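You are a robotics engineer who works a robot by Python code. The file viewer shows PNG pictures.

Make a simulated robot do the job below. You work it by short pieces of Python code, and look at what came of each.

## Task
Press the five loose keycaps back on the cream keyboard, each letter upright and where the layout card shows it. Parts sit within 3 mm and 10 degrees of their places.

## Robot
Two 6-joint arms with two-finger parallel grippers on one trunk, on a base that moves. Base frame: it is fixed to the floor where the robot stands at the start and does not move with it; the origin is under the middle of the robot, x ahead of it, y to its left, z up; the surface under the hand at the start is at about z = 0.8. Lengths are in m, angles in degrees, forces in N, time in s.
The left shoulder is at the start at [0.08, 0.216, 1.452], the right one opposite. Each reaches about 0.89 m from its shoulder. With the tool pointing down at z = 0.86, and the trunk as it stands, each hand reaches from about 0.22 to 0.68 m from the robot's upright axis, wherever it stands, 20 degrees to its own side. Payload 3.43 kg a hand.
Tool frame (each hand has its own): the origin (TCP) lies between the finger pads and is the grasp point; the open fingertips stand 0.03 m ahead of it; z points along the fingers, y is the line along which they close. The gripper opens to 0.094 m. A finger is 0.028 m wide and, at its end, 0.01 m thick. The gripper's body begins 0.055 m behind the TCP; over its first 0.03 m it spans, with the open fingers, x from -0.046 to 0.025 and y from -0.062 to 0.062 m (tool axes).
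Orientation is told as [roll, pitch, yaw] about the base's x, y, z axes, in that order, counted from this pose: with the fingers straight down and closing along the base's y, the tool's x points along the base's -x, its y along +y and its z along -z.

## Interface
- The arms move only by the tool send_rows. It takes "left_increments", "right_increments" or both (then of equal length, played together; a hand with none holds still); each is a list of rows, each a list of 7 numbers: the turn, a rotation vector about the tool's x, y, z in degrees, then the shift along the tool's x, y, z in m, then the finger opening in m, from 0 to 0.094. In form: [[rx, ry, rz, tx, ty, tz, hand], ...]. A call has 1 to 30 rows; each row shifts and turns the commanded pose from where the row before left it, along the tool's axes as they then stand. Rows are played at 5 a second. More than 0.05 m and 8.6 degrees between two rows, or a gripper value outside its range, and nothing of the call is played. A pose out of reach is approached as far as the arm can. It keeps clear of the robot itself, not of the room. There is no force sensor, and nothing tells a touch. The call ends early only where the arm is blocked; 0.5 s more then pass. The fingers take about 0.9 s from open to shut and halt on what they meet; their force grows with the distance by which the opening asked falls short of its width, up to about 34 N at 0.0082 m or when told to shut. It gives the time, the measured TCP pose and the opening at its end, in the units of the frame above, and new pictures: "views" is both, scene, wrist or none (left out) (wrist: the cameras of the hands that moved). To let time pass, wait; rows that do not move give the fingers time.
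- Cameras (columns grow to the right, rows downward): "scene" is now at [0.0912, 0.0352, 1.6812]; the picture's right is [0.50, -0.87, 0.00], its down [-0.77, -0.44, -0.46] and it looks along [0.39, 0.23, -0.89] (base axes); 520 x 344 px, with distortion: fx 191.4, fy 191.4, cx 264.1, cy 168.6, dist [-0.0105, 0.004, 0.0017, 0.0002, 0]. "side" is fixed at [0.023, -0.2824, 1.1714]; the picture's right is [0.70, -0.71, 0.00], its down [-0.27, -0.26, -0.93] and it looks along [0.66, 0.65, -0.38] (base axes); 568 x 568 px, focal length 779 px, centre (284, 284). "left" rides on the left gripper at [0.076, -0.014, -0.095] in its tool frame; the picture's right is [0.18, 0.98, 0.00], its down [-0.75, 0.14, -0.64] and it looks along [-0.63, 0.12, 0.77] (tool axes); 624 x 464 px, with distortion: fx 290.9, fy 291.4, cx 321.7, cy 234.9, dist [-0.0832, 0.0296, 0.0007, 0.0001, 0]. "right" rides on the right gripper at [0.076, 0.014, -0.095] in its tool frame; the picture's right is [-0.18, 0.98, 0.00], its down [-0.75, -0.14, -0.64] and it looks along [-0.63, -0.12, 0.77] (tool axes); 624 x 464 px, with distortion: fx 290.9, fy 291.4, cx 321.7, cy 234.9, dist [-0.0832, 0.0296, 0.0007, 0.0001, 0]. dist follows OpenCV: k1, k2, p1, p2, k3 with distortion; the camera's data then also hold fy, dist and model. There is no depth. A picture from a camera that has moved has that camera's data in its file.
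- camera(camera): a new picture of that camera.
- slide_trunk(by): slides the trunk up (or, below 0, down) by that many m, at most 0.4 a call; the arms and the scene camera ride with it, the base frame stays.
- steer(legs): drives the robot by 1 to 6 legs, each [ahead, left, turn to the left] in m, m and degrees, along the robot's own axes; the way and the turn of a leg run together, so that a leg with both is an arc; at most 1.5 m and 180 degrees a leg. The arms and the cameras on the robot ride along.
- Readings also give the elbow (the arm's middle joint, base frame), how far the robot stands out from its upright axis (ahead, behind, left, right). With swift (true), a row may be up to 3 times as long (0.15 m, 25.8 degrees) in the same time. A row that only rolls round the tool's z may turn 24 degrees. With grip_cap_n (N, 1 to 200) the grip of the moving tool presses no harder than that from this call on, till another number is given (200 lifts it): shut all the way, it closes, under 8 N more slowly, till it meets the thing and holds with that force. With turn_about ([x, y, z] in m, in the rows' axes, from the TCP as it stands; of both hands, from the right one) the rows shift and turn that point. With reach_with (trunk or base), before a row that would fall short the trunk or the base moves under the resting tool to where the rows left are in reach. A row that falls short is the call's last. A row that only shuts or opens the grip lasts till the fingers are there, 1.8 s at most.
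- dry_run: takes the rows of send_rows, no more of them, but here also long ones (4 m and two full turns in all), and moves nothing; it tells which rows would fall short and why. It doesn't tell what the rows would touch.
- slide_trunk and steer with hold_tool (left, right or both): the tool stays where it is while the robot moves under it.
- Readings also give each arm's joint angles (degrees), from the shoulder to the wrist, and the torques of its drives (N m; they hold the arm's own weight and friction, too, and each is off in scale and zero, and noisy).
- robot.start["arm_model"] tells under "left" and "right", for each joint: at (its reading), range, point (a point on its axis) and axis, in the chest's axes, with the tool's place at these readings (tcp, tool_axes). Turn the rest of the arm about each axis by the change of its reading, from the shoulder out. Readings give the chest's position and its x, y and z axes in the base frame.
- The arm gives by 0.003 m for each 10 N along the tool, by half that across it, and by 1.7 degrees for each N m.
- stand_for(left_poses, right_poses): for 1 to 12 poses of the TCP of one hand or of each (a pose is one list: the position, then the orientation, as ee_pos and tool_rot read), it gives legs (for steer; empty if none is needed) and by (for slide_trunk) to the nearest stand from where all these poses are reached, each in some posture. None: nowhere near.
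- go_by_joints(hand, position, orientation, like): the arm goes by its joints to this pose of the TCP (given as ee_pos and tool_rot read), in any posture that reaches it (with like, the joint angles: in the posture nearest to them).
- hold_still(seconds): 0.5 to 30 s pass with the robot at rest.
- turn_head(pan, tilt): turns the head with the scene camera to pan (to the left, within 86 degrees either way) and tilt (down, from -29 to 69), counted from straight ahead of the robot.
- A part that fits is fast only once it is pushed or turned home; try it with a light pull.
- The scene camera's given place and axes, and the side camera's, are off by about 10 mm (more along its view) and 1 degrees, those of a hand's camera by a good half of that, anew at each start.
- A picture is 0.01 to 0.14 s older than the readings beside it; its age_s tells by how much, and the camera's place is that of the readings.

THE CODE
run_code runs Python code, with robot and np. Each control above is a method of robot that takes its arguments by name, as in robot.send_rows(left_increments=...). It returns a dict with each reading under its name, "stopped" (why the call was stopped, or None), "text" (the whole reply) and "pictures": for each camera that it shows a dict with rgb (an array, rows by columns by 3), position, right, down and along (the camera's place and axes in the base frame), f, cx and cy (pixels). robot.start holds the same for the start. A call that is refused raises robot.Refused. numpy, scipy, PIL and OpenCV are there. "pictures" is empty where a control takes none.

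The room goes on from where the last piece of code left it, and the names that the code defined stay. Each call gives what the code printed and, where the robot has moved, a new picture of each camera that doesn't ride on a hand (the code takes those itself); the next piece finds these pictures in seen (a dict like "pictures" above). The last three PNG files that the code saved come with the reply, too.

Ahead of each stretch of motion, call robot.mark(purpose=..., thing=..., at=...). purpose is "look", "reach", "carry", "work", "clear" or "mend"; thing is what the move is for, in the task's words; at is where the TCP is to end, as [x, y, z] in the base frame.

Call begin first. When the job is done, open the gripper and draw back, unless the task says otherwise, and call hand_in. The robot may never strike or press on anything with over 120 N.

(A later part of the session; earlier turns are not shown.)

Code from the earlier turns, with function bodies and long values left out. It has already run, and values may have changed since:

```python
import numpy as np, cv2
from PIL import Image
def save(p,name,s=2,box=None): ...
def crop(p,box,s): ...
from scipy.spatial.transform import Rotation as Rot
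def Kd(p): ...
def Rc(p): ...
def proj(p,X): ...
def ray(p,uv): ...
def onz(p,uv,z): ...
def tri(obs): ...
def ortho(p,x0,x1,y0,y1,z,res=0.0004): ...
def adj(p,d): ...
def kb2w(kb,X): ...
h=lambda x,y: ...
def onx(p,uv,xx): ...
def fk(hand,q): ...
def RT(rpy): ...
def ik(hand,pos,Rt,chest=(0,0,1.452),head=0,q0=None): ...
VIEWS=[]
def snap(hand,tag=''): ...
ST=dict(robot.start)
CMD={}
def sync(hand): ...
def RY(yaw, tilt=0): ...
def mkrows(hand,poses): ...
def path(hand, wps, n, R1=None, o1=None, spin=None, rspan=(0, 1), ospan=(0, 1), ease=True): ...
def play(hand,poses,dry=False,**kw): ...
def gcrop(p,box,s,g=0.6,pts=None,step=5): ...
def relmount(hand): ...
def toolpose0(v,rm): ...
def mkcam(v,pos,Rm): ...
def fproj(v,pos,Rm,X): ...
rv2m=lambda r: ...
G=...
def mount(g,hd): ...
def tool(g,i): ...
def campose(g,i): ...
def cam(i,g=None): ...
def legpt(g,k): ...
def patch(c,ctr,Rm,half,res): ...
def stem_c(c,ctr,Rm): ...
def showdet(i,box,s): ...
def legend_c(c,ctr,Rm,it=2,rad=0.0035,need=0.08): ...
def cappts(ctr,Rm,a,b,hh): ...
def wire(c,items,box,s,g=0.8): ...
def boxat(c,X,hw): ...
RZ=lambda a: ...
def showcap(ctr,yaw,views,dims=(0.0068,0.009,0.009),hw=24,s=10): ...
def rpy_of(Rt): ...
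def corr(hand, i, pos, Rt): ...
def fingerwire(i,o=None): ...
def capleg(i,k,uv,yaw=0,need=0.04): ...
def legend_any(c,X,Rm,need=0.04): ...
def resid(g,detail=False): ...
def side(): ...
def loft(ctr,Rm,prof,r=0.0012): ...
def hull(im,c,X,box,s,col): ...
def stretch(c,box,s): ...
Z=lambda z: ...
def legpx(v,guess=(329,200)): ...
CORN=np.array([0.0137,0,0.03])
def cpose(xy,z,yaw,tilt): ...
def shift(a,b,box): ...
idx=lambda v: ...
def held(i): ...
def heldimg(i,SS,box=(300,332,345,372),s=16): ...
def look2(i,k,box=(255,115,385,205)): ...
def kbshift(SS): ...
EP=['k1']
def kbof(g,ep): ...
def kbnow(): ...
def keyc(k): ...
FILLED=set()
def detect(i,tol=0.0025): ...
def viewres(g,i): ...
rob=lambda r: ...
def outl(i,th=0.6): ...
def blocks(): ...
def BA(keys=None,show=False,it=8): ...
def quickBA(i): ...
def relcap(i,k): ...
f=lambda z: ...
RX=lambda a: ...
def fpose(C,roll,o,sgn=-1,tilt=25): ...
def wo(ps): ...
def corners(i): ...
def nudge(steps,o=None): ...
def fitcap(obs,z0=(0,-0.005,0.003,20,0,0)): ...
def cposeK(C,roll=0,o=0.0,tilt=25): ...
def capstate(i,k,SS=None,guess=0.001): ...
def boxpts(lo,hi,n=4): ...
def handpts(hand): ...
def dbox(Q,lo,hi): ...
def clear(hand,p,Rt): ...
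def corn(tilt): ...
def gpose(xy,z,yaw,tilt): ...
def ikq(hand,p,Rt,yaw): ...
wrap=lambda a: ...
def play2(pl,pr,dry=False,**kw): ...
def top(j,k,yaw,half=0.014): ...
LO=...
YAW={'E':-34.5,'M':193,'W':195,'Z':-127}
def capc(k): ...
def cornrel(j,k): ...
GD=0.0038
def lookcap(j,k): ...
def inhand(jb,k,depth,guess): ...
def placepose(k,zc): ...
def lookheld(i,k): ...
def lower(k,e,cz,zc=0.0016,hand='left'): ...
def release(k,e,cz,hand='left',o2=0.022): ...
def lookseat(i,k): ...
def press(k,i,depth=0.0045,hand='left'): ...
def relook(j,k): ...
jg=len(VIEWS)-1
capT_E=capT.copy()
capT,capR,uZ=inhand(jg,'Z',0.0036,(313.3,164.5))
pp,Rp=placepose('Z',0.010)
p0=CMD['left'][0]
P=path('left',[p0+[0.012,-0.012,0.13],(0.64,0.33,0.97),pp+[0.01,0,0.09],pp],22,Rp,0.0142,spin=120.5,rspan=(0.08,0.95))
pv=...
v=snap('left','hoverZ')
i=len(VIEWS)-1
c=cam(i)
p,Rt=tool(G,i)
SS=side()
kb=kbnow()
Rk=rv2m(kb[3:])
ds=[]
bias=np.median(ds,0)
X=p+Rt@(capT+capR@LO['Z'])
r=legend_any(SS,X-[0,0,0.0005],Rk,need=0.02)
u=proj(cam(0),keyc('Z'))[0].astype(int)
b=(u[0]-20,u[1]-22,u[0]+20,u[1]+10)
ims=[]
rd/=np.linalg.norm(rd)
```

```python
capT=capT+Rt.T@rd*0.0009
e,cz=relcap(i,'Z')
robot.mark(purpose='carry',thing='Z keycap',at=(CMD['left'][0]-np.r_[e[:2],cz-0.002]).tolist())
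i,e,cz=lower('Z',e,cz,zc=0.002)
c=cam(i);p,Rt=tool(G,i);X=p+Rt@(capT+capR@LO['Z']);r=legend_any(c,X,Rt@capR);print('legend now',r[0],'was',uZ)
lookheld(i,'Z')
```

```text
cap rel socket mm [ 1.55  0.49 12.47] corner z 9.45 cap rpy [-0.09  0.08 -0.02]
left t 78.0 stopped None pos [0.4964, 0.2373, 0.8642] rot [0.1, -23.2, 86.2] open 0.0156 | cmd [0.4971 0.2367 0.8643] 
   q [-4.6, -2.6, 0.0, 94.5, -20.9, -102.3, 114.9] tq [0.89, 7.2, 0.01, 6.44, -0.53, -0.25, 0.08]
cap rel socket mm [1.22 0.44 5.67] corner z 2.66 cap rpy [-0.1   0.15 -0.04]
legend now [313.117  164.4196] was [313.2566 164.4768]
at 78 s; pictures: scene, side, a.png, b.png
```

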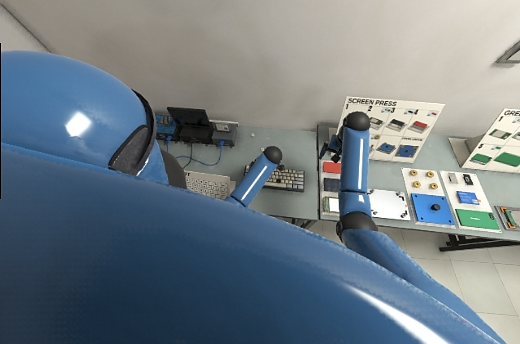

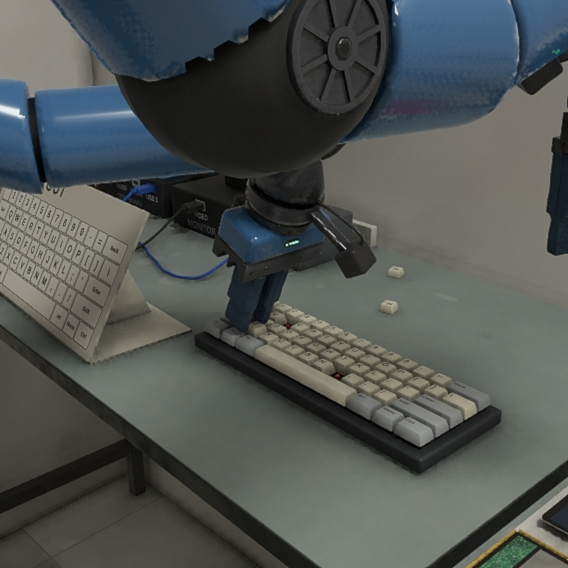

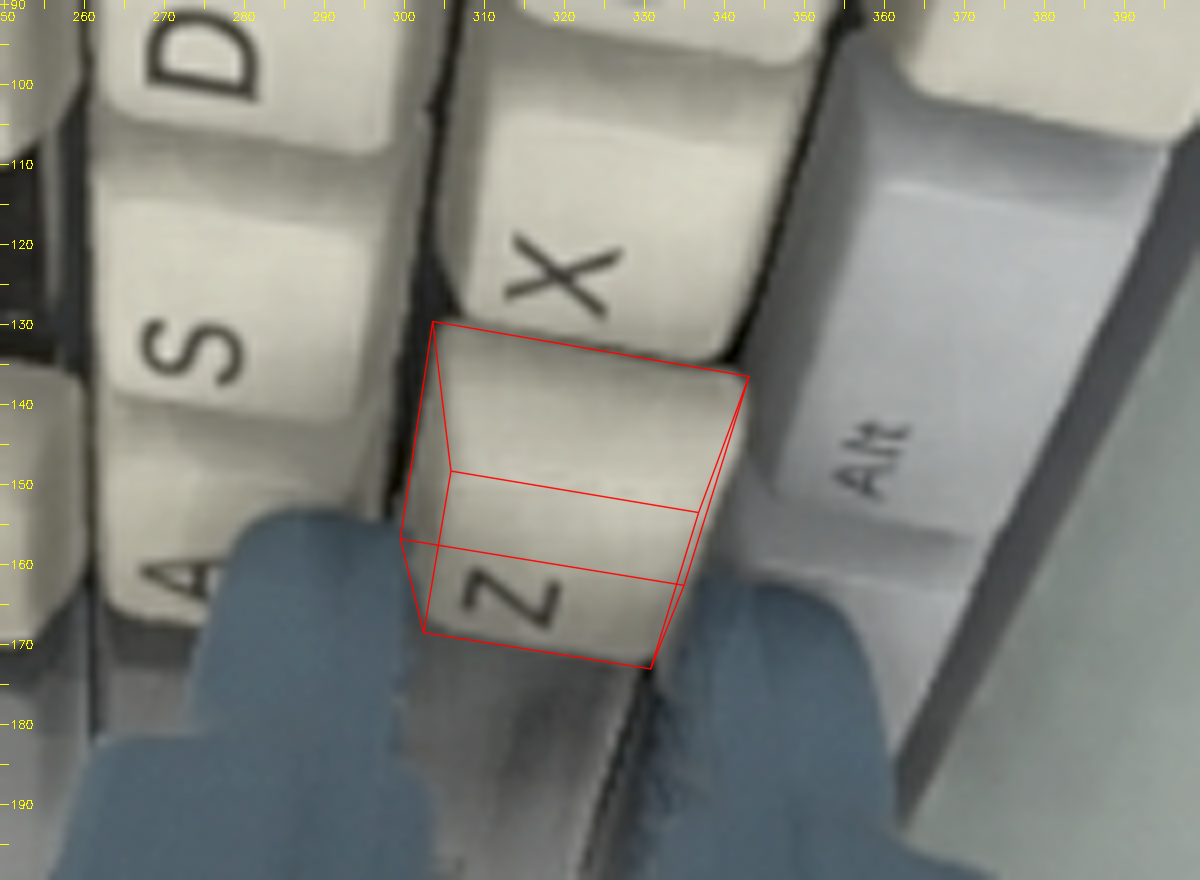

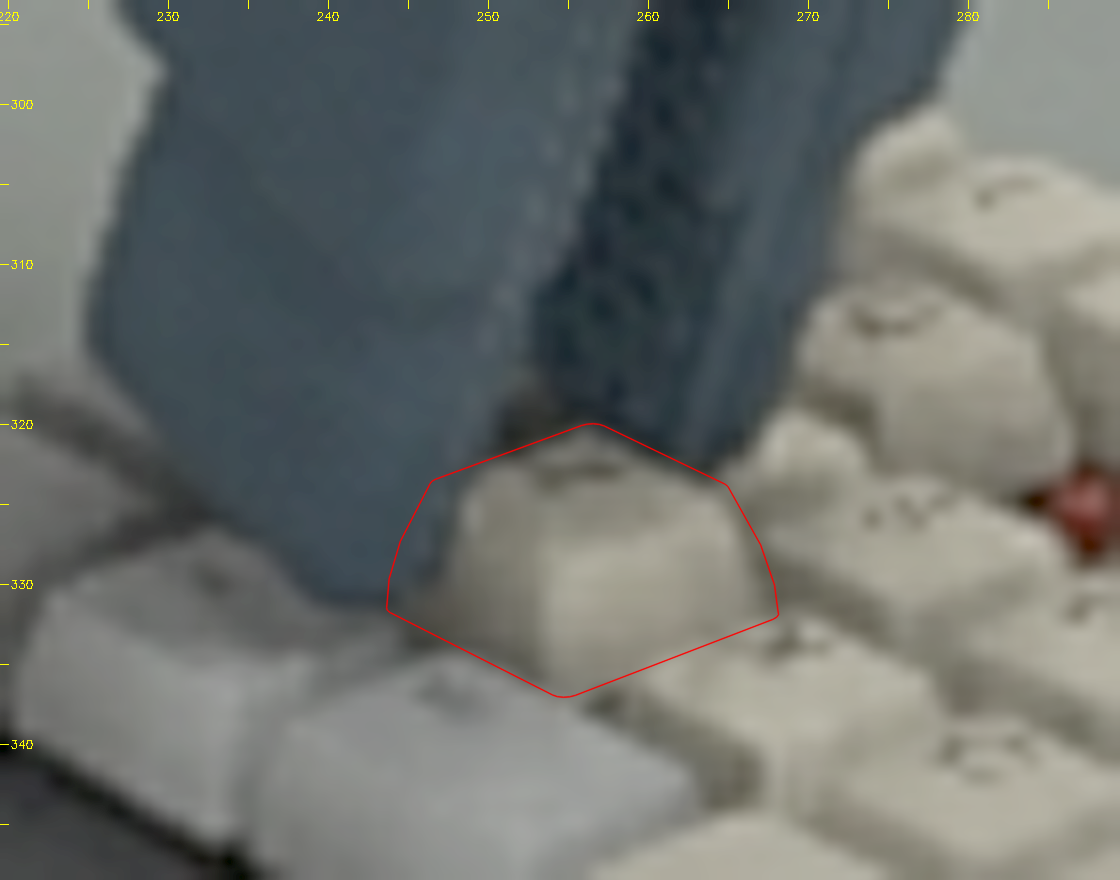

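```python
print(VIEWS[i]['leg'].keys(),VIEWS[i]['stem'].keys(),G['v%d'%i],VIEWS[i]['T0'][0],VIEWS[i]['tcp'])
def resid(i):
    c=cam(i);kb=kbof(G,VIEWS[i]['ep'])
    print({k:np.round(np.array(u_)-proj(c,kb2w(kb,legpt(G,k)))[0],1).tolist() for k,u_ in VIEWS[i]['leg'].items()})
resid(i)
print(detect(i,0.004));quickBA(i);resid(i);relcap(i,'Z');print(G['v%d'%i])
```

```text
dict_keys(['1', '2', '3', '4', 'Q', 'R', 'S', 'D', 'F', 'X', 'C', 'V']) dict_keys(['W']) [ 0.003   0.0004  0.     -0.0003  0.0002 -0.0007] [0.497  0.2366 0.8644] [0.4964 0.2373 0.8642]
{'1': [-3.3, 0.1], '2': [-3.5, 0.0], '3': [-3.4, 0.7], '4': [-4.0, 0.5], 'Q': [-3.6, -0.1], 'R': [-4.6, -0.5], 'S': [-3.9, 0.0], 'D': [-4.5, -0.2], 'F': [-5.4, -1.2], 'X': [-3.9, 0.3], 'C': [-4.9, -0.2], 'V': [-5.5, -0.0]}
('1234QRSDFXCV', 'W')
{'1': [4.6, 0.0], '2': [5.4, -0.1], '3': [6.7, 0.6], '4': [7.6, 0.3], 'Q': [4.9, -0.1], 'R': [7.8, -0.6], 'S': [5.8, 0.0], 'D': [6.5, -0.2], 'F': [7.4, -1.2], 'X': [6.2, 0.3], 'C': [6.8, -0.1], 'V': [8.2, 0.2]}
cap rel socket mm [-3.03  0.11  5.33] corner z 2.31 cap rpy [-0.08  0.15  0.01]
[-0.0013  0.0001 -0.0003  0.      0.0002  0.    ]
at 78 s; pictures: none, as the robot has not moved
```

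```python
from scipy.optimize import least_squares
def quickBA(i,extra=()):
    ks=['v%d'%i]+list(extra);G.setdefault(ks[0],np.zeros(6));sz=np.cumsum([0]+[len(G[k]) for k in ks])
    def un(x):
        g=dict(G)
        for n,k in enumerate(ks):g[k]=x[sz[n]:sz[n+1]]*1e-3
        return g
    def f(x):
        g=un(x);e_,sg=viewres(g,i);r=(e_/sg[:,None]).ravel();r=np.sign(r)*np.sqrt(2*(np.sqrt(1+r*r)-1)+1e-18)
        return np.r_[r,g[ks[0]][:3]/0.0008,g[ks[0]][3:]/0.0015]
    x0=np.concatenate([np.zeros(6)]+[G[k]*1e3 for k in extra])
    s=least_squares(f,x0,diff_step=None,x_scale=1.0);G.update({k:un(s.x)[k] for k in ks})
    e_,sg=viewres(G,i);print('fit rms px',np.round(np.sqrt((e_**2).mean()),2),'n',len(e_),'d',np.round(G[ks[0]]*1000,2))
quickBA(i-1);relcap(i-1,'Z')
quickBA(i);resid(i);e,cz=relcap(i,'Z')
lookheld(i,'Z')
```

```text
fit rms px 0.86 n 14 d [-0.4  -0.05 -0.83 -1.09  0.82 -0.76]
cap rel socket mm [ 1.56  0.51 12.46] corner z 9.44 cap rpy [-0.1   0.09 -0.03]
fit rms px 0.37 n 13 d [ 1.24  0.16  0.05 -1.2   0.37 -0.32]
{'1': [-0.2, 0.1], '2': [-0.1, 0.0], '3': [0.5, 0.7], '4': [0.4, 0.4], 'Q': [-0.3, -0.0], 'R': [0.2, -0.5], 'S': [-0.0, 0.1], 'D': [-0.1, -0.1], 'F': [-0.3, -1.3], 'X': [0.2, 0.3], 'C': [-0.1, -0.1], 'V': [0.1, 0.0]}
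cap rel socket mm [-0.51  0.19  5.7 ] corner z 2.68 cap rpy [-0.15  0.16 -0.01]
at 78 s; pictures: a.png, b.png
```

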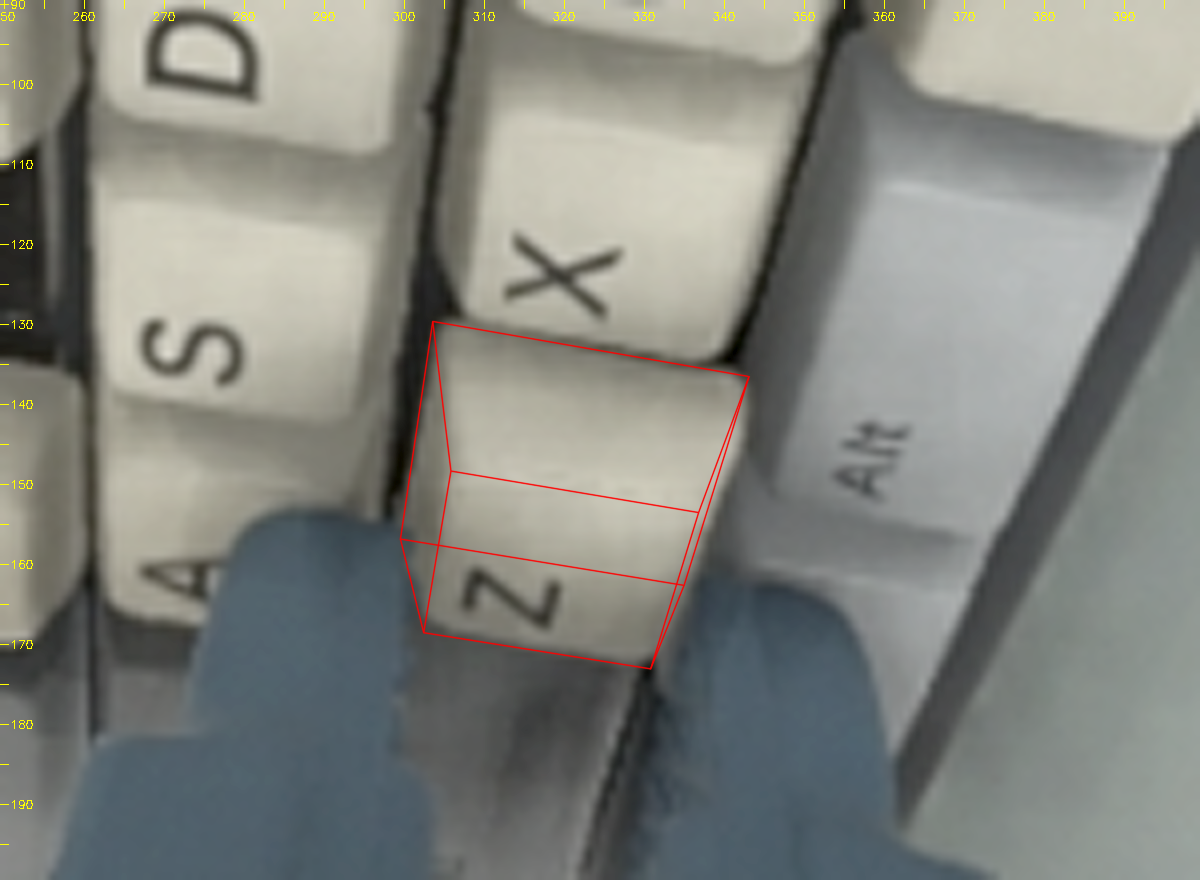

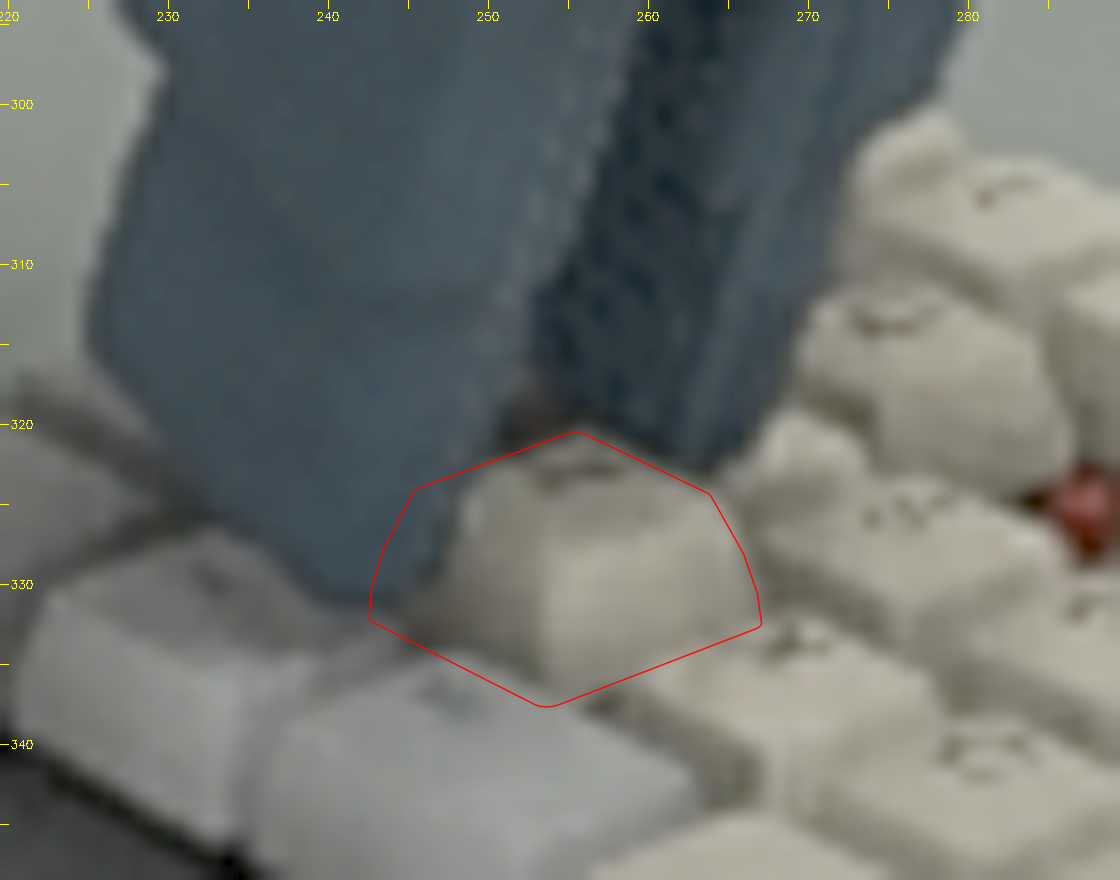

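```python
def release(k,e,cz,hand='left',o2=0.022,zc=0.002):
    pc,Rcm,o=CMD[hand];tgt=pc-np.r_[e[:2]*0.85,cz-zc]
    robot.mark(purpose='clear',thing=k+' keycap',at=tgt.tolist())
    play(hand,[(tgt,Rcm,o),(tgt+[0,0,0.00005],Rcm,o2),(tgt+[0,0,0.0001],Rcm,o2)])
    v=snap(hand,'rel'+k);i=len(VIEWS)-1;FILLED.add(k);detect(i);quickBA(i);relcap(i,k);return i
i=release('Z',e,cz)
lookseat(i,'Z');print(kbshift(side()))
```

```text
left t 78.9 stopped None pos [0.4977, 0.2357, 0.8642] rot [0.1, -23.2, 86.2] open 0.0222 | cmd [0.4975 0.2365 0.8638] 
   q [-4.5, -2.6, 0.0, 94.4, -20.9, -102.2, 115.0] tq [0.78, 6.87, -0.03, 6.88, -0.55, -0.34, 0.04]
fit rms px 0.38 n 14 d [ 0.19  0.47 -0.08 -2.06  0.43 -1.01]
cap rel socket mm [-0.24  0.05  5.24] corner z 2.22 cap rpy [-0.18  0.15  0.01]
legend px [313.4496 156.1071] None
  if flush: [ 2.2988  2.957  -0.0043]
[(array([0.4736, 0.2523, 0.82  ]), array([-0.0005,  0.0004,  0.    ])), (array([ 0.4844, -0.0044,  0.82  ]), array([-0.0003, -0.    ,  0.    ]))]
at 79 s; pictures: scene, side, a.png, b.png
```

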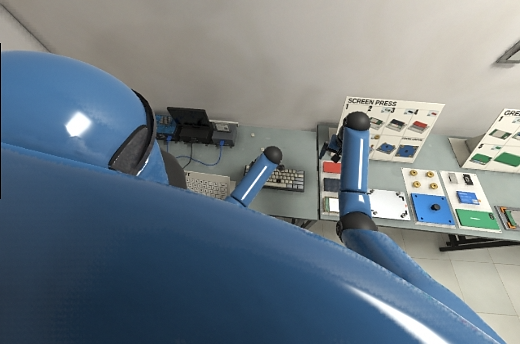

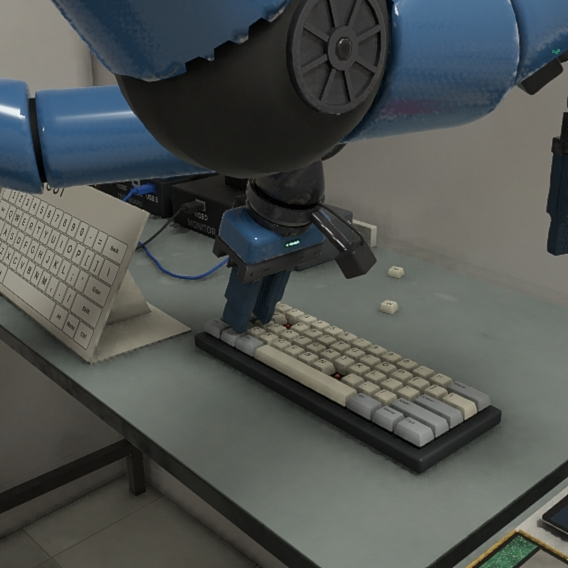

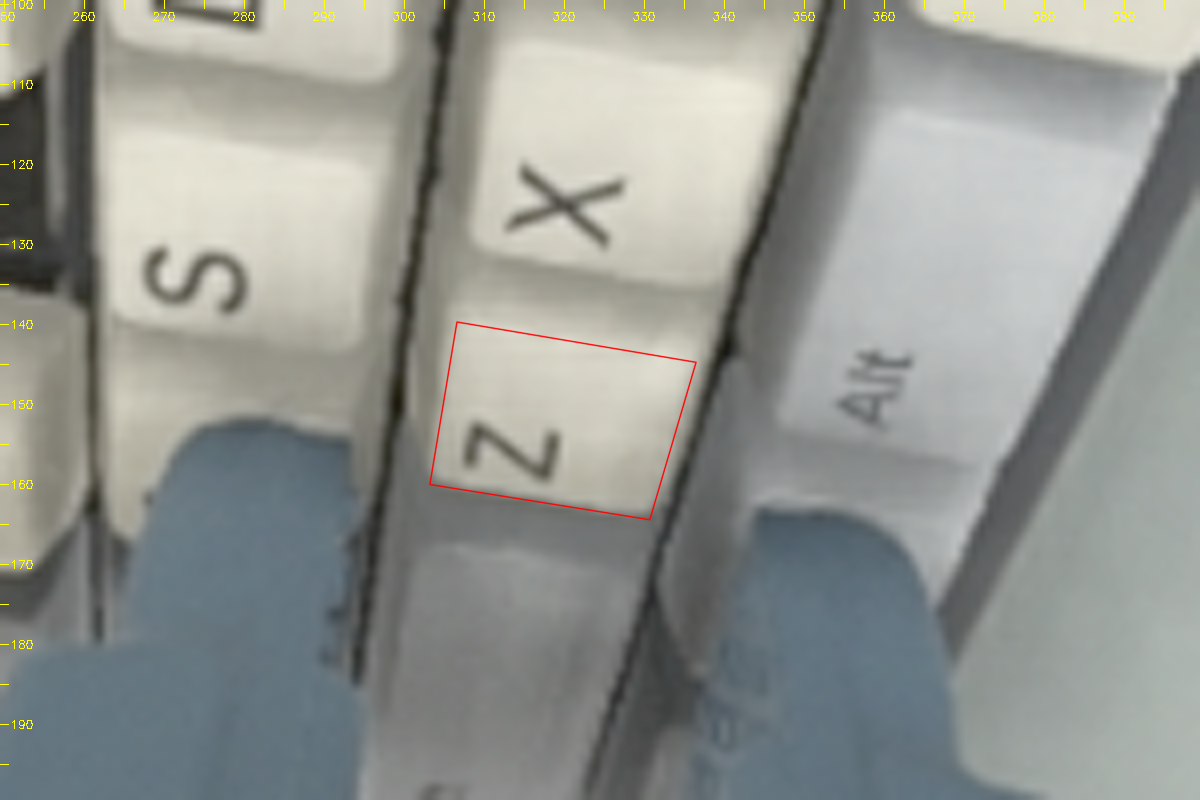

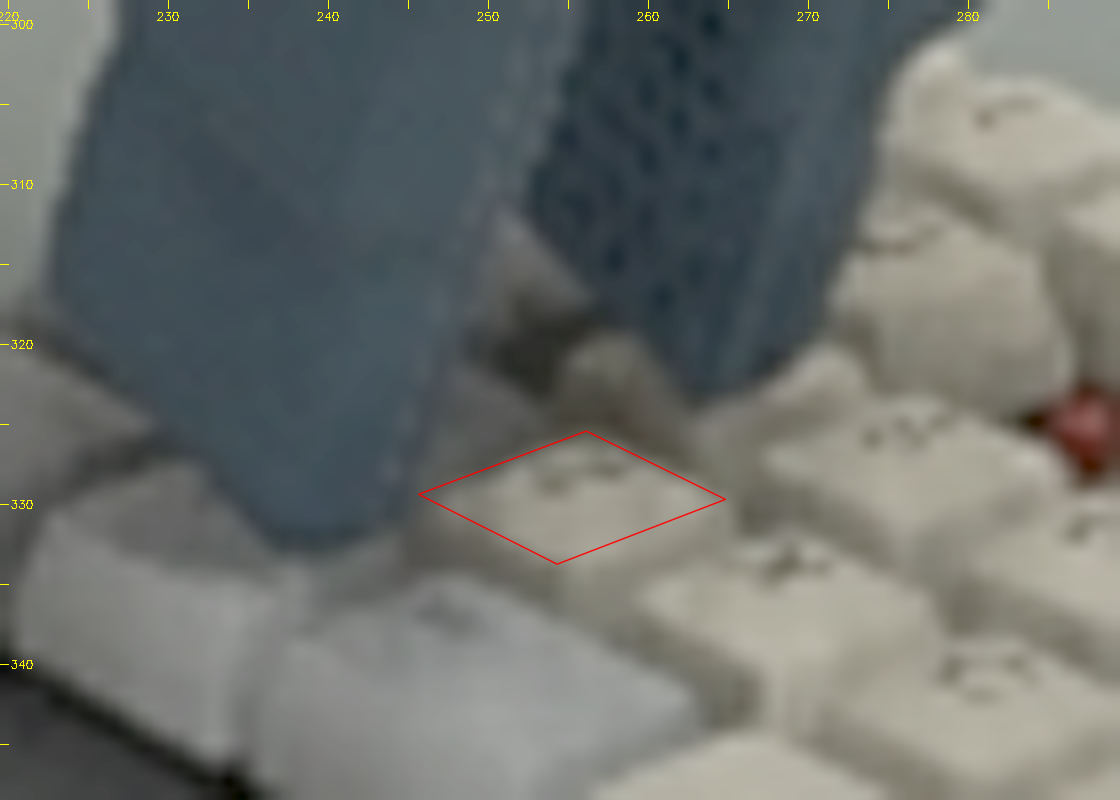

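```python
def press(k,i,depth=0.0052,hand='left'):
    pc,Rcm,o=CMD[hand];p,Rt=tool(G,i);e=p+Rt@CORN-keyc(k)
    base=pc-e-Rt@np.array([1,0,0])*[1,1,0]*(-0.0008)   # fingertip edge at the key's top centre
    robot.mark(purpose='work',thing=k+' keycap',at=(base-[0,0,depth]).tolist())
    P=[(base+[0,0,z],Rcm,0.0) for z in (0.0033,0.0035,0.003,0.001,-0.0015,-0.0038,-depth)]
    r=play(hand,P);return r
tq0=np.array(ST['left_joint torques'])
r=press('Z',i)
v=snap('left','pressZ');j=len(VIEWS)-1;print(detect(j));quickBA(j)
p,Rt=tool(G,j);print('corner rel Z',(p+Rt@CORN-keyc('Z'))*1000,'dtq',np.array(ST['left_joint torques'])-tq0)
def lookpress(j,k):
    SS=side();print(kbshift(SS)[1]);u=proj(cam(0),keyc(k))[0].astype(int);Rk=rv2m(kbnow()[3:]);it=[(cappts(keyc(k),Rk,0.0068,0.0088,0.0086)[:4],(255,0,0))]
    Image.fromarray(np.hstack([wire(cam(j),it,(270,110,370,190),8,0.6),wire(SS,it,(u[0]-25,u[1]-25,u[0]+25,u[1]+15),16,0.6)])).save('a.png')
lookpress(j,'Z')
print([ (q['range']) for q in robot.start['arm_model']['left']['joints']] if 'joints' in robot.start['arm_model']['left'] else robot.start['arm_model']['left'])
for yw in (103,-77,13):
    pt,Rt=gpose(capc('M')[:2],0.8083-GD,yw,23);print(yw,clear('left',pt,Rt),ikq('left',pt,Rt,yw)[0])
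```

```text
left t 80.5 stopped None pos [0.498, 0.2348, 0.8614] rot [-0.2, -23.4, 86.4] open 0.0 | cmd [0.4976 0.2345 0.8563] 
   q [-4.9, -2.2, 0.0, 93.4, -21.0, -101.8, 115.5] tq [-0.4, 4.34, -0.03, 2.89, 0.89, 1.19, 0.12]
('12345QRASDFXCV', 'W')
fit rms px 0.4 n 15 d [-0.09  0.06  0.37 -2.23  0.3  -0.56]
corner rel Z [-0.1891 -0.4937  0.4274] dtq [-1.18 -2.53  0.   -3.99  1.44  1.53  0.08]
(array([ 0.4844, -0.0044,  0.82  ]), array([-0.0003, -0.    ,  0.    ]))
{'at': [29.52, 20.79, 0.0, 94.45, 0.0, -115.17, -29.52], 'range': [[-107.0, 107.0], [-66.0, 124.0], [0.0, 0.0], [2.0, 147.0], [-164.0, 164.0], [-115.0, 115.0], [-172.0, 172.0]], 'point': [[0.0796, 0.2155, 0.1021], [0.0796, 0.2155, 0.0003], [0.1132, 0.2345, -0.1014], [0.2218, 0.296, -0.3254], [0.3155, 0.349, -0.3155], [0.4854, 0.4453, -0.2234], [0.4855, 0.4453, -0.2934]], 'axis': [[-0.0003, -0.0001, 1.0], [0.4928, -0.8702, 0.0], [0.0, 0.0, 0.0], [0.4928, -0.8702, 0.0], [-0.787, -0.4457, -0.4267], [0.4928, -0.8702, 0.0], [-0.0014, -0.0008, 1.0]], 'slides': [False, False, False, False, False, False, False], 'tcp': [0.4857, 0.4454, -0.4284], 'tool_axes': [[-1.0, 0.0, -0.0014], [0.0, 1.0, 0.0008], [0.0014, 0.0008, -1.0]]}
103 ('wall', 88) [  4.6787  40.5782   0.      24.6634 -18.9694 -79.5546 130.8982]
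-77 ('dock', 47) [ 20.9065  19.7256   0.      60.7497  22.6343 -73.9551 -76.2339]
13 ('dock', 95) [  7.2754  12.6338   0.      70.9733 -13.4267 -64.5483  36.2253]
at 81 s; pictures: scene, side, a.png
```

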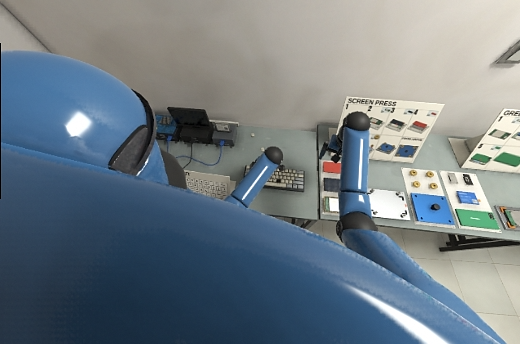

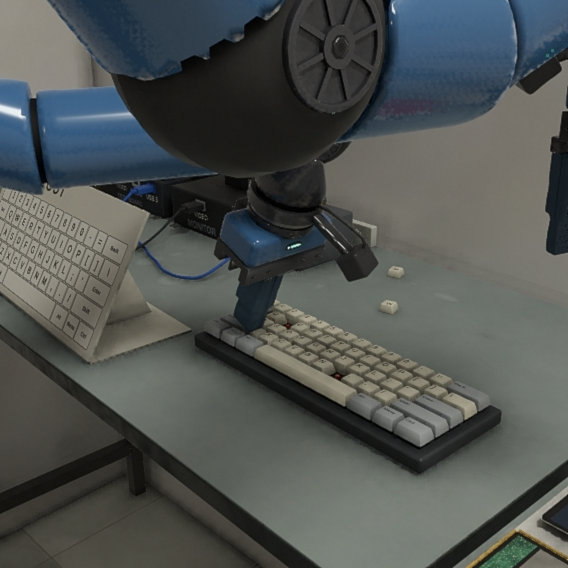

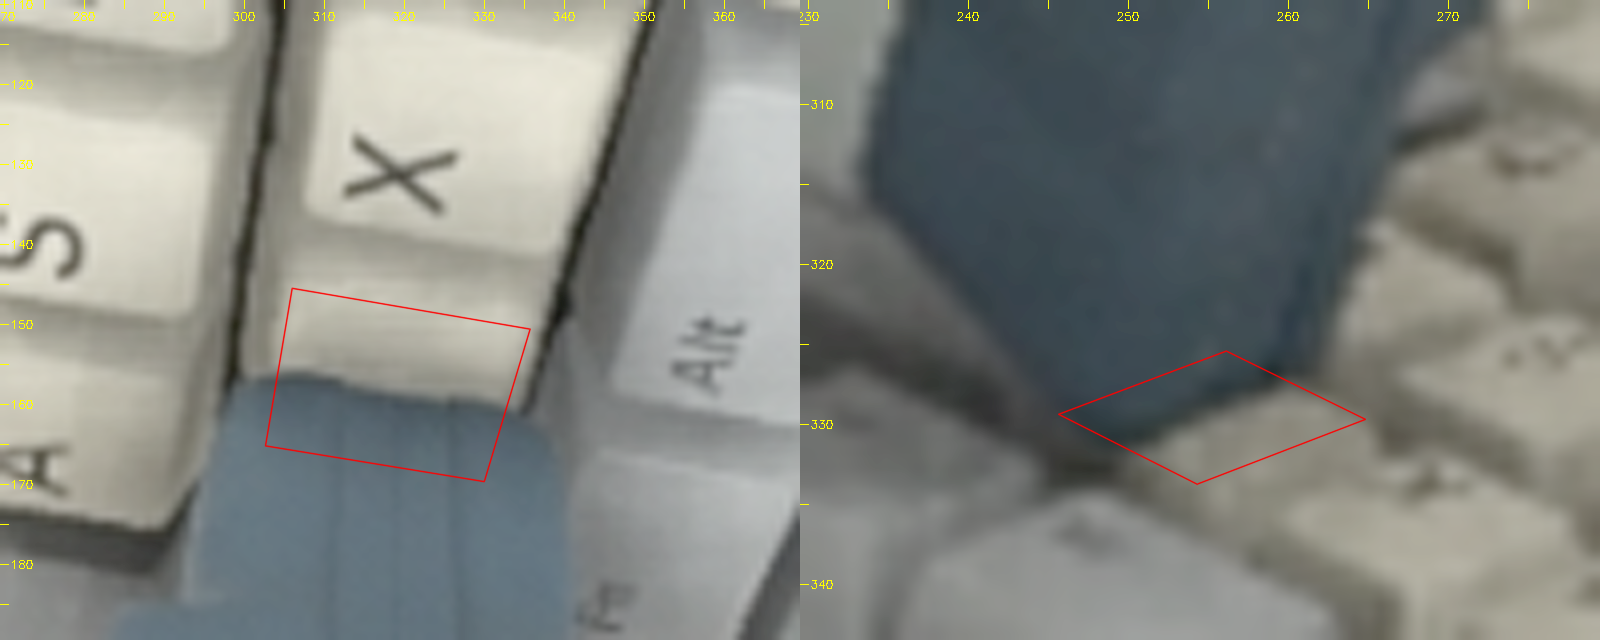

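```python
Mc=capc('M');print(Mc)
pt,Rt=gpose(Mc[:2],Mc[2]+0.004,103,23)
p0=CMD['left'][0]
P=path('left',[p0+[0,0,0.065],pt+[0,0,0.075],pt],10,Rt,0.026,rspan=(0.15,0.85),ospan=(0.2,0.5))
for p,R_,o in P:print(np.round(p+R_@CORN,4),clear('left',p,R_))
r=play('left',P,dry=True)
if 'every row is in reach' in r['text']:
    robot.mark(purpose='reach',thing='M keycap',at=pt.tolist())
    play('left',P)
    v=snap('left','toM');j=len(VIEWS)-1;print(detect(j))
    if len(VIEWS[j]['leg'])>3:quickBA(j)
    e=relook(j,'M')
    ims=[]
    for yaw in (190,193,196):
        a=np.ascontiguousarray(patch(cam(j),np.r_[G['cM'],G['zcap'][0]]-RZ(yaw)@LO['M'],RZ(yaw),0.014,0.00007)[0]);n=a.shape[0]
        for d in(-100,100):
            cv2.line(a,(n//2+d,0),(n//2+d,n),(255,0,0),1);cv2.line(a,(0,n//2+d),(n,n//2+d),(255,0,0),1)
        ims.append(a)
    Image.fromarray(np.hstack(ims)).save('c.png')
    lookcap(j,'M')
```

```text
[0.6818 0.2081 0.8083]
[0.4982 0.2337 0.8296] ('card', 69)
[0.5067 0.2325 0.846 ] ('card', 70)
[0.5315 0.229  0.8618] ('card', 82)
[0.5616 0.2248 0.8691] ('card', 103)
[0.5926 0.2205 0.8702] ('card', 127)
[0.6234 0.2162 0.866 ] ('dock', 136)
[0.6525 0.2122 0.8552] ('wall', 121)
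[0.6746 0.2091 0.8359] ('wall', 95)
[0.6814 0.2082 0.8186] ('wall', 88)
[0.6818 0.2081 0.8123] ('wall', 88)
every row is in reach
left t 83.0 stopped None pos [0.6818, 0.2091, 0.8456] rot [0.2, -22.7, 102.8] open 0.0263 | cmd [0.6816 0.209  0.8453] 
   q [4.7, 37.6, 0.0, 32.1, -18.6, -83.6, 129.2] tq [0.97, 17.78, 0.06, 6.18, -0.45, -0.36, 0.04]
('', '')
legend px [326.6558 152.2993] moved mm [-0.59  2.25  0.  ]
corner rel cap top (cap axes) mm [-1.05  2.19  4.38] tool rpy [  0.1 -22.7 102.8]
at 83 s; pictures: scene, side, c.png, a.png, b.png
```

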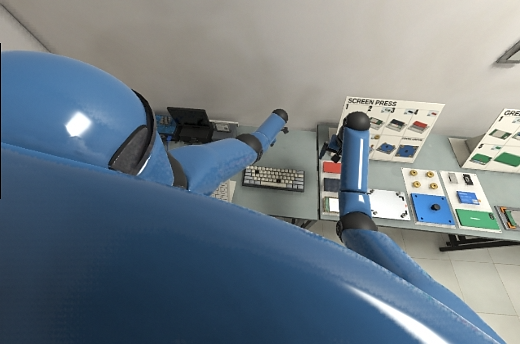

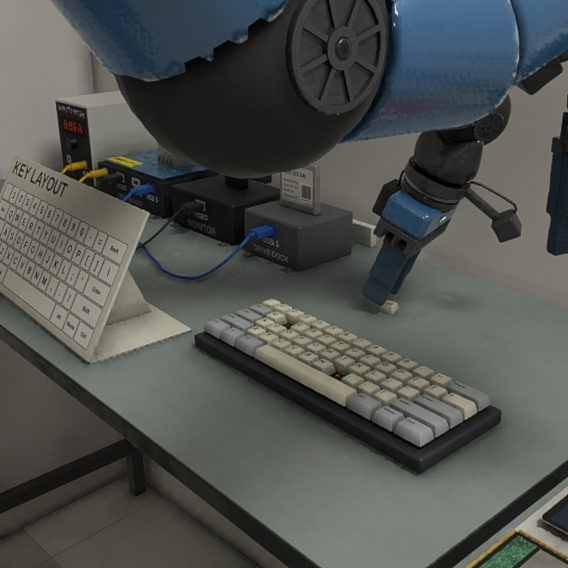

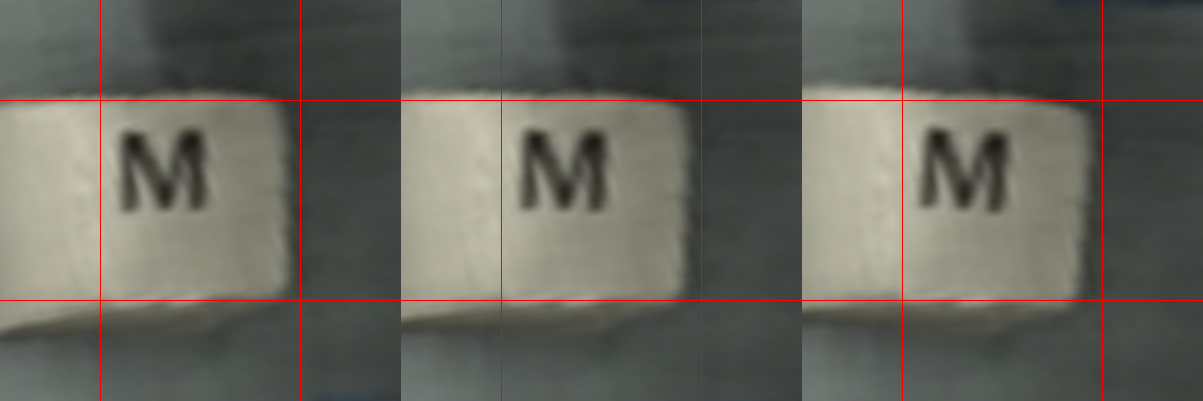

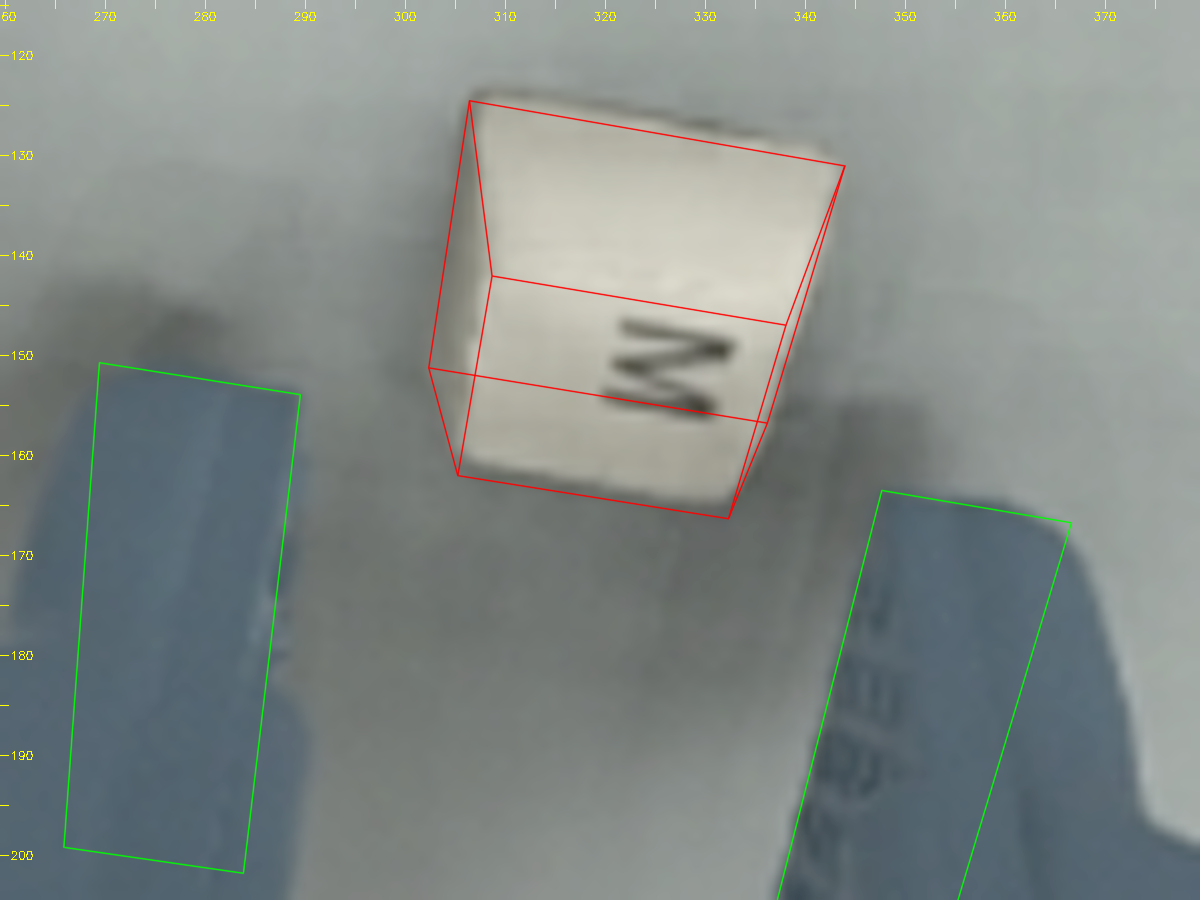

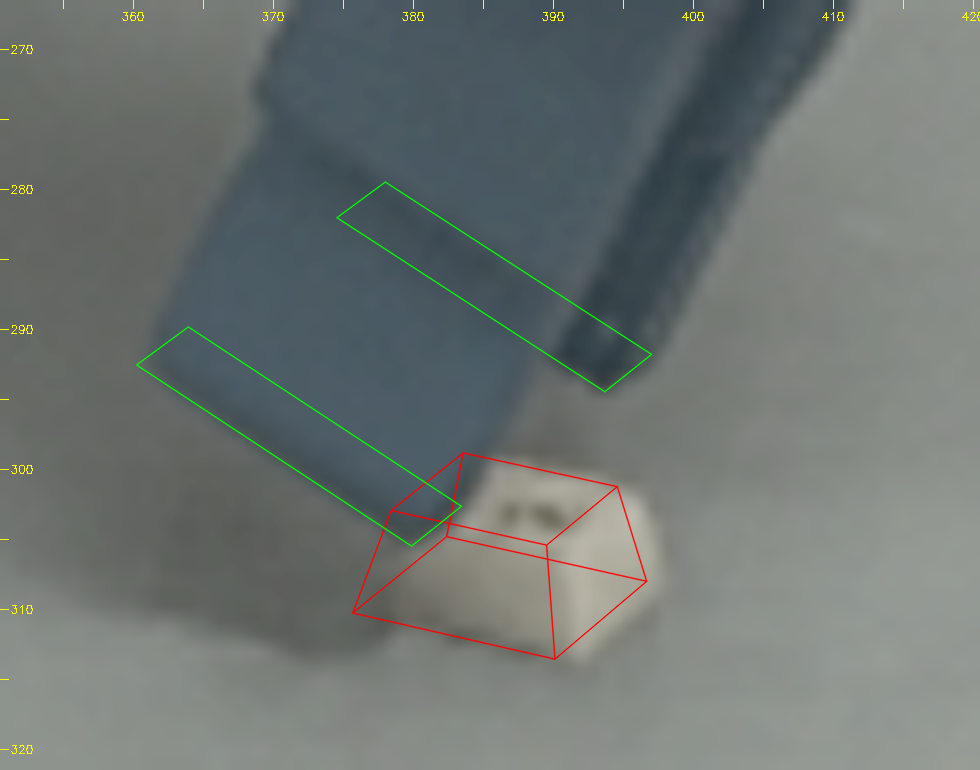

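```python
LO['M']=np.array([0.0022,0.0014,0]);YAW['M']=192.3
cornrel(j,'M');Mc=capc('M');Rz=RZ(102.3)
pt,Rt=gpose((Mc+Rz@[0.0002,0,0])[:2],Mc[2]-0.0036,102.3,23)
pc,Rcm=corr('left',j,pt,Rt);p0=CMD['left'][0];print((pc-p0)*1000)
robot.mark(purpose='reach',thing='M keycap',at=pc.tolist())
play('left',[(p0+(pc-p0)*[fx,fx,fz],Rcm,0.022) for fx,fz in ((0.7,0.3),(1,0.7),(1,0.94),(1,1))])
v=snap('left','atM');j2=len(VIEWS)-1;detect(j2)
cornrel(j2,'M');e=relook(j2,'M');lookcap(j2,'M')
```

```text
corner rel cap top (cap axes) mm [-1.2   1.3   4.38] tool rpy [  0.1 -22.7 102.8]
[-1.5257  1.0548 -7.9766]
left t 84.1 stopped None pos [0.6798, 0.2084, 0.8372] rot [0.0, -23.3, 102.5] open 0.0221 | cmd [0.6801 0.21   0.8373] 
   q [4.6, 38.8, 0.0, 28.1, -19.2, -81.2, 130.0] tq [0.85, 18.29, 0.03, 5.72, -0.51, -0.35, 0.08]
corner rel cap top (cap axes) mm [ 1.03  0.63 -3.65] tool rpy [  0.  -23.3 102.5]
legend px [322.7233 161.6342] moved mm [-0.16 -1.48  0.  ]
corner rel cap top (cap axes) mm [ 0.55 -0.78 -3.65] tool rpy [  0.  -23.3 102.5]
at 84 s; pictures: scene, side, a.png, b.png
```

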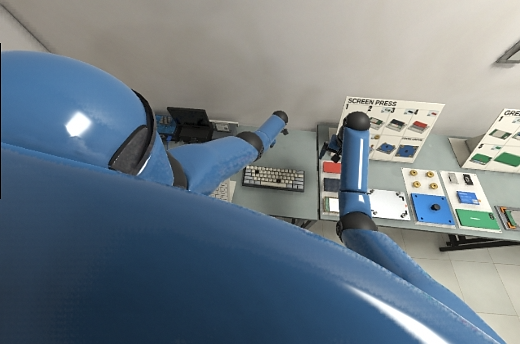

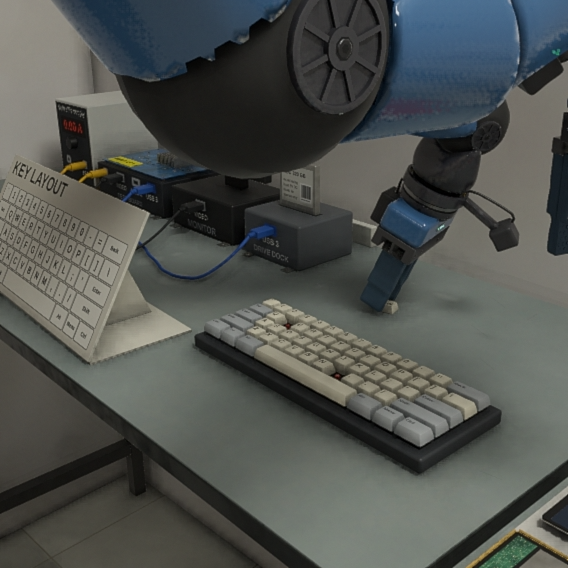

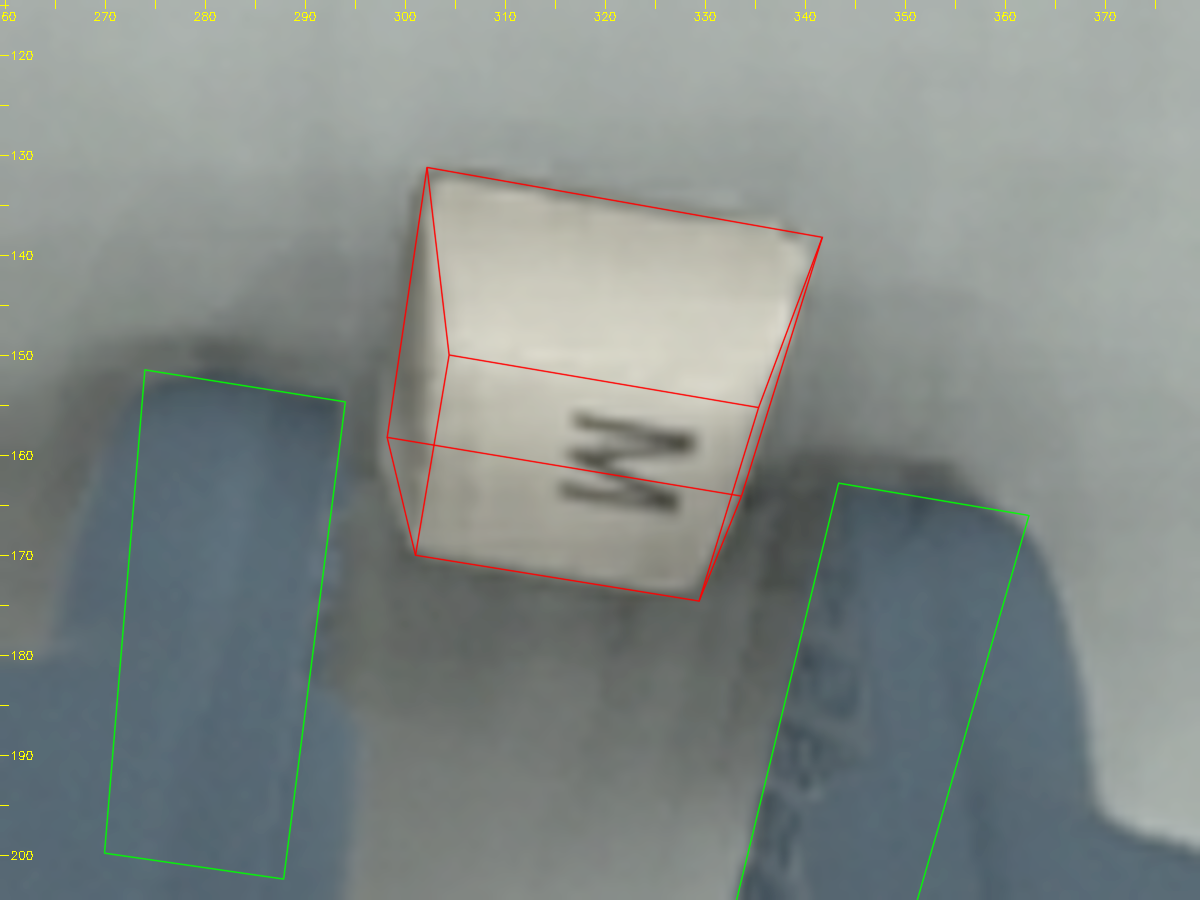

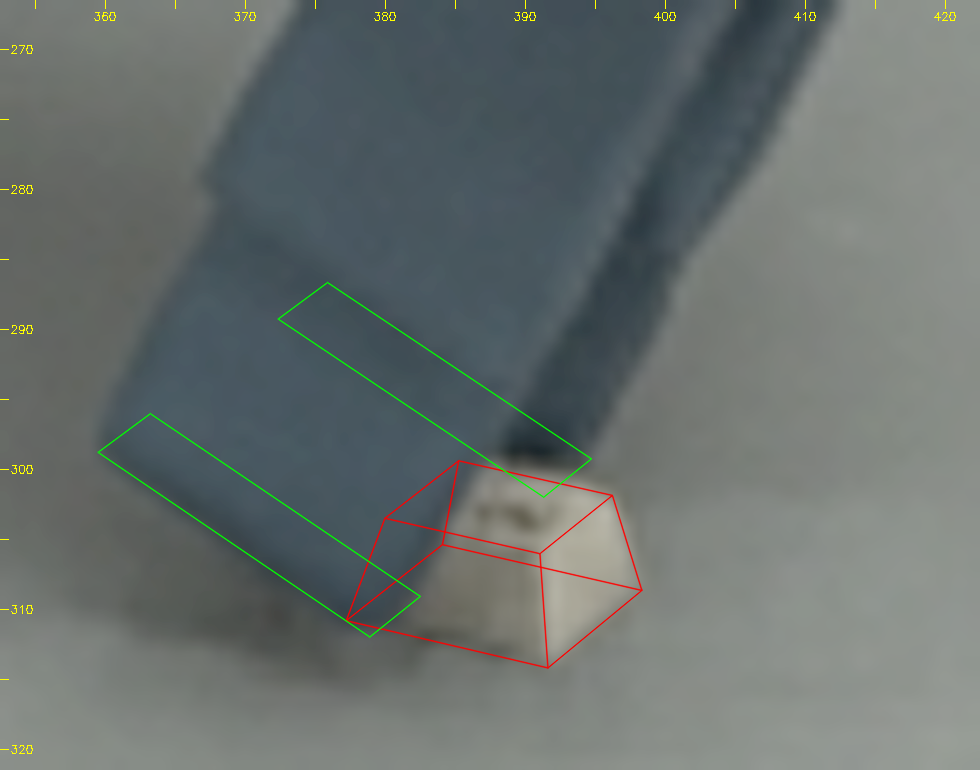

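```python
p0,Rcm,o=CMD['left'];pg=p0+RZ(YAW['M'])@[-0.0005,0.0003,-0.0001]
robot.mark(purpose='reach',thing='M keycap',at=pg.tolist())
play('left',[(pg,Rcm,0.0142),(pg+[0,0,-0.00005],Rcm,0.0142),(pg+[0,0,-0.0001],Rcm,0.0142)])
v=snap('left','gripM');jg=len(VIEWS)-1;VIEWS[jg]['ep']=EP[-1]
e=relook(jg,'M');print(v['open'])
p0=CMD['left'][0];pl=p0+[0,0,0.008]
robot.mark(purpose='carry',thing='M keycap',at=pl.tolist())
play('left',[(p0+(pl-p0)*f,Rcm,0.0142) for f in (0.35,1)])
v=snap('left','liftM');jl=len(VIEWS)-1;VIEWS[jl]['ep']=EP[-1]
Image.fromarray(np.hstack([gcrop(cam(q),(270,110,380,200),7,0.6) for q in (jg,jl)])).save('a.png')
YAW['M']=rpy_of(tool(G,jg)[1])[2]+90
capT,capR,uM=inhand(jg,'M',0.0036,(323.5,161.6))
SS=side();p,Rt=tool(G,jl);u=proj(SS,p+Rt@capT)[0].astype(int);b=(u[0]-30,u[1]-25,u[0]+30,u[1]+25)
Image.fromarray(hull(wire(SS,fingerwire(jl),b,16,0.6),SS,loft(p+Rt@capT,Rt@capR,[(0,0.0069),(-0.004,0.0083),(-0.0066,0.00885),(-0.0086,0.009)],0.001),b,16,(255,0,0))).save('b.png')
pp,Rp=placepose('M',0.010);print(pp,rpy_of(Rp),clear('left',pp,Rp))
```

```text
left t 85.0 stopped None pos [0.6801, 0.209, 0.8391] rot [0.1, -23.3, 102.4] open 0.0154 | cmd [0.6806 0.2099 0.8371] 
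   q [4.6, 39.1, 0.0, 27.7, -19.2, -81.2, 130.0] tq [0.63, 16.83, -0.08, 5.66, -0.38, -0.21, 0.04]
legend px [325.5775 161.17  ] moved mm [-1.36  0.84  0.  ]
corner rel cap top (cap axes) mm [-0.85  0.16 -2.27] tool rpy [  0.1 -23.3 102.4]
0.0154
left t 85.8 stopped None pos [0.6816, 0.2097, 0.8459] rot [0.0, -23.3, 102.4] open 0.0154 | cmd [0.6806 0.2099 0.8451] 
   q [4.6, 37.5, 0.0, 32.2, -19.1, -83.8, 129.1] tq [0.72, 17.49, 0.0, 5.7, -0.54, -0.46, 0.06]
legend px [325.58   161.1695] cap in tool [13.4949  0.6759 26.1701] corner rel cap [-0.6669 -1.3275 -3.6   ]
[0.4905 0.1183 0.8718] [  0.2602 -23.3118 -93.8415] ('card', 65)
at 86 s; pictures: scene, side, a.png, b.png
```

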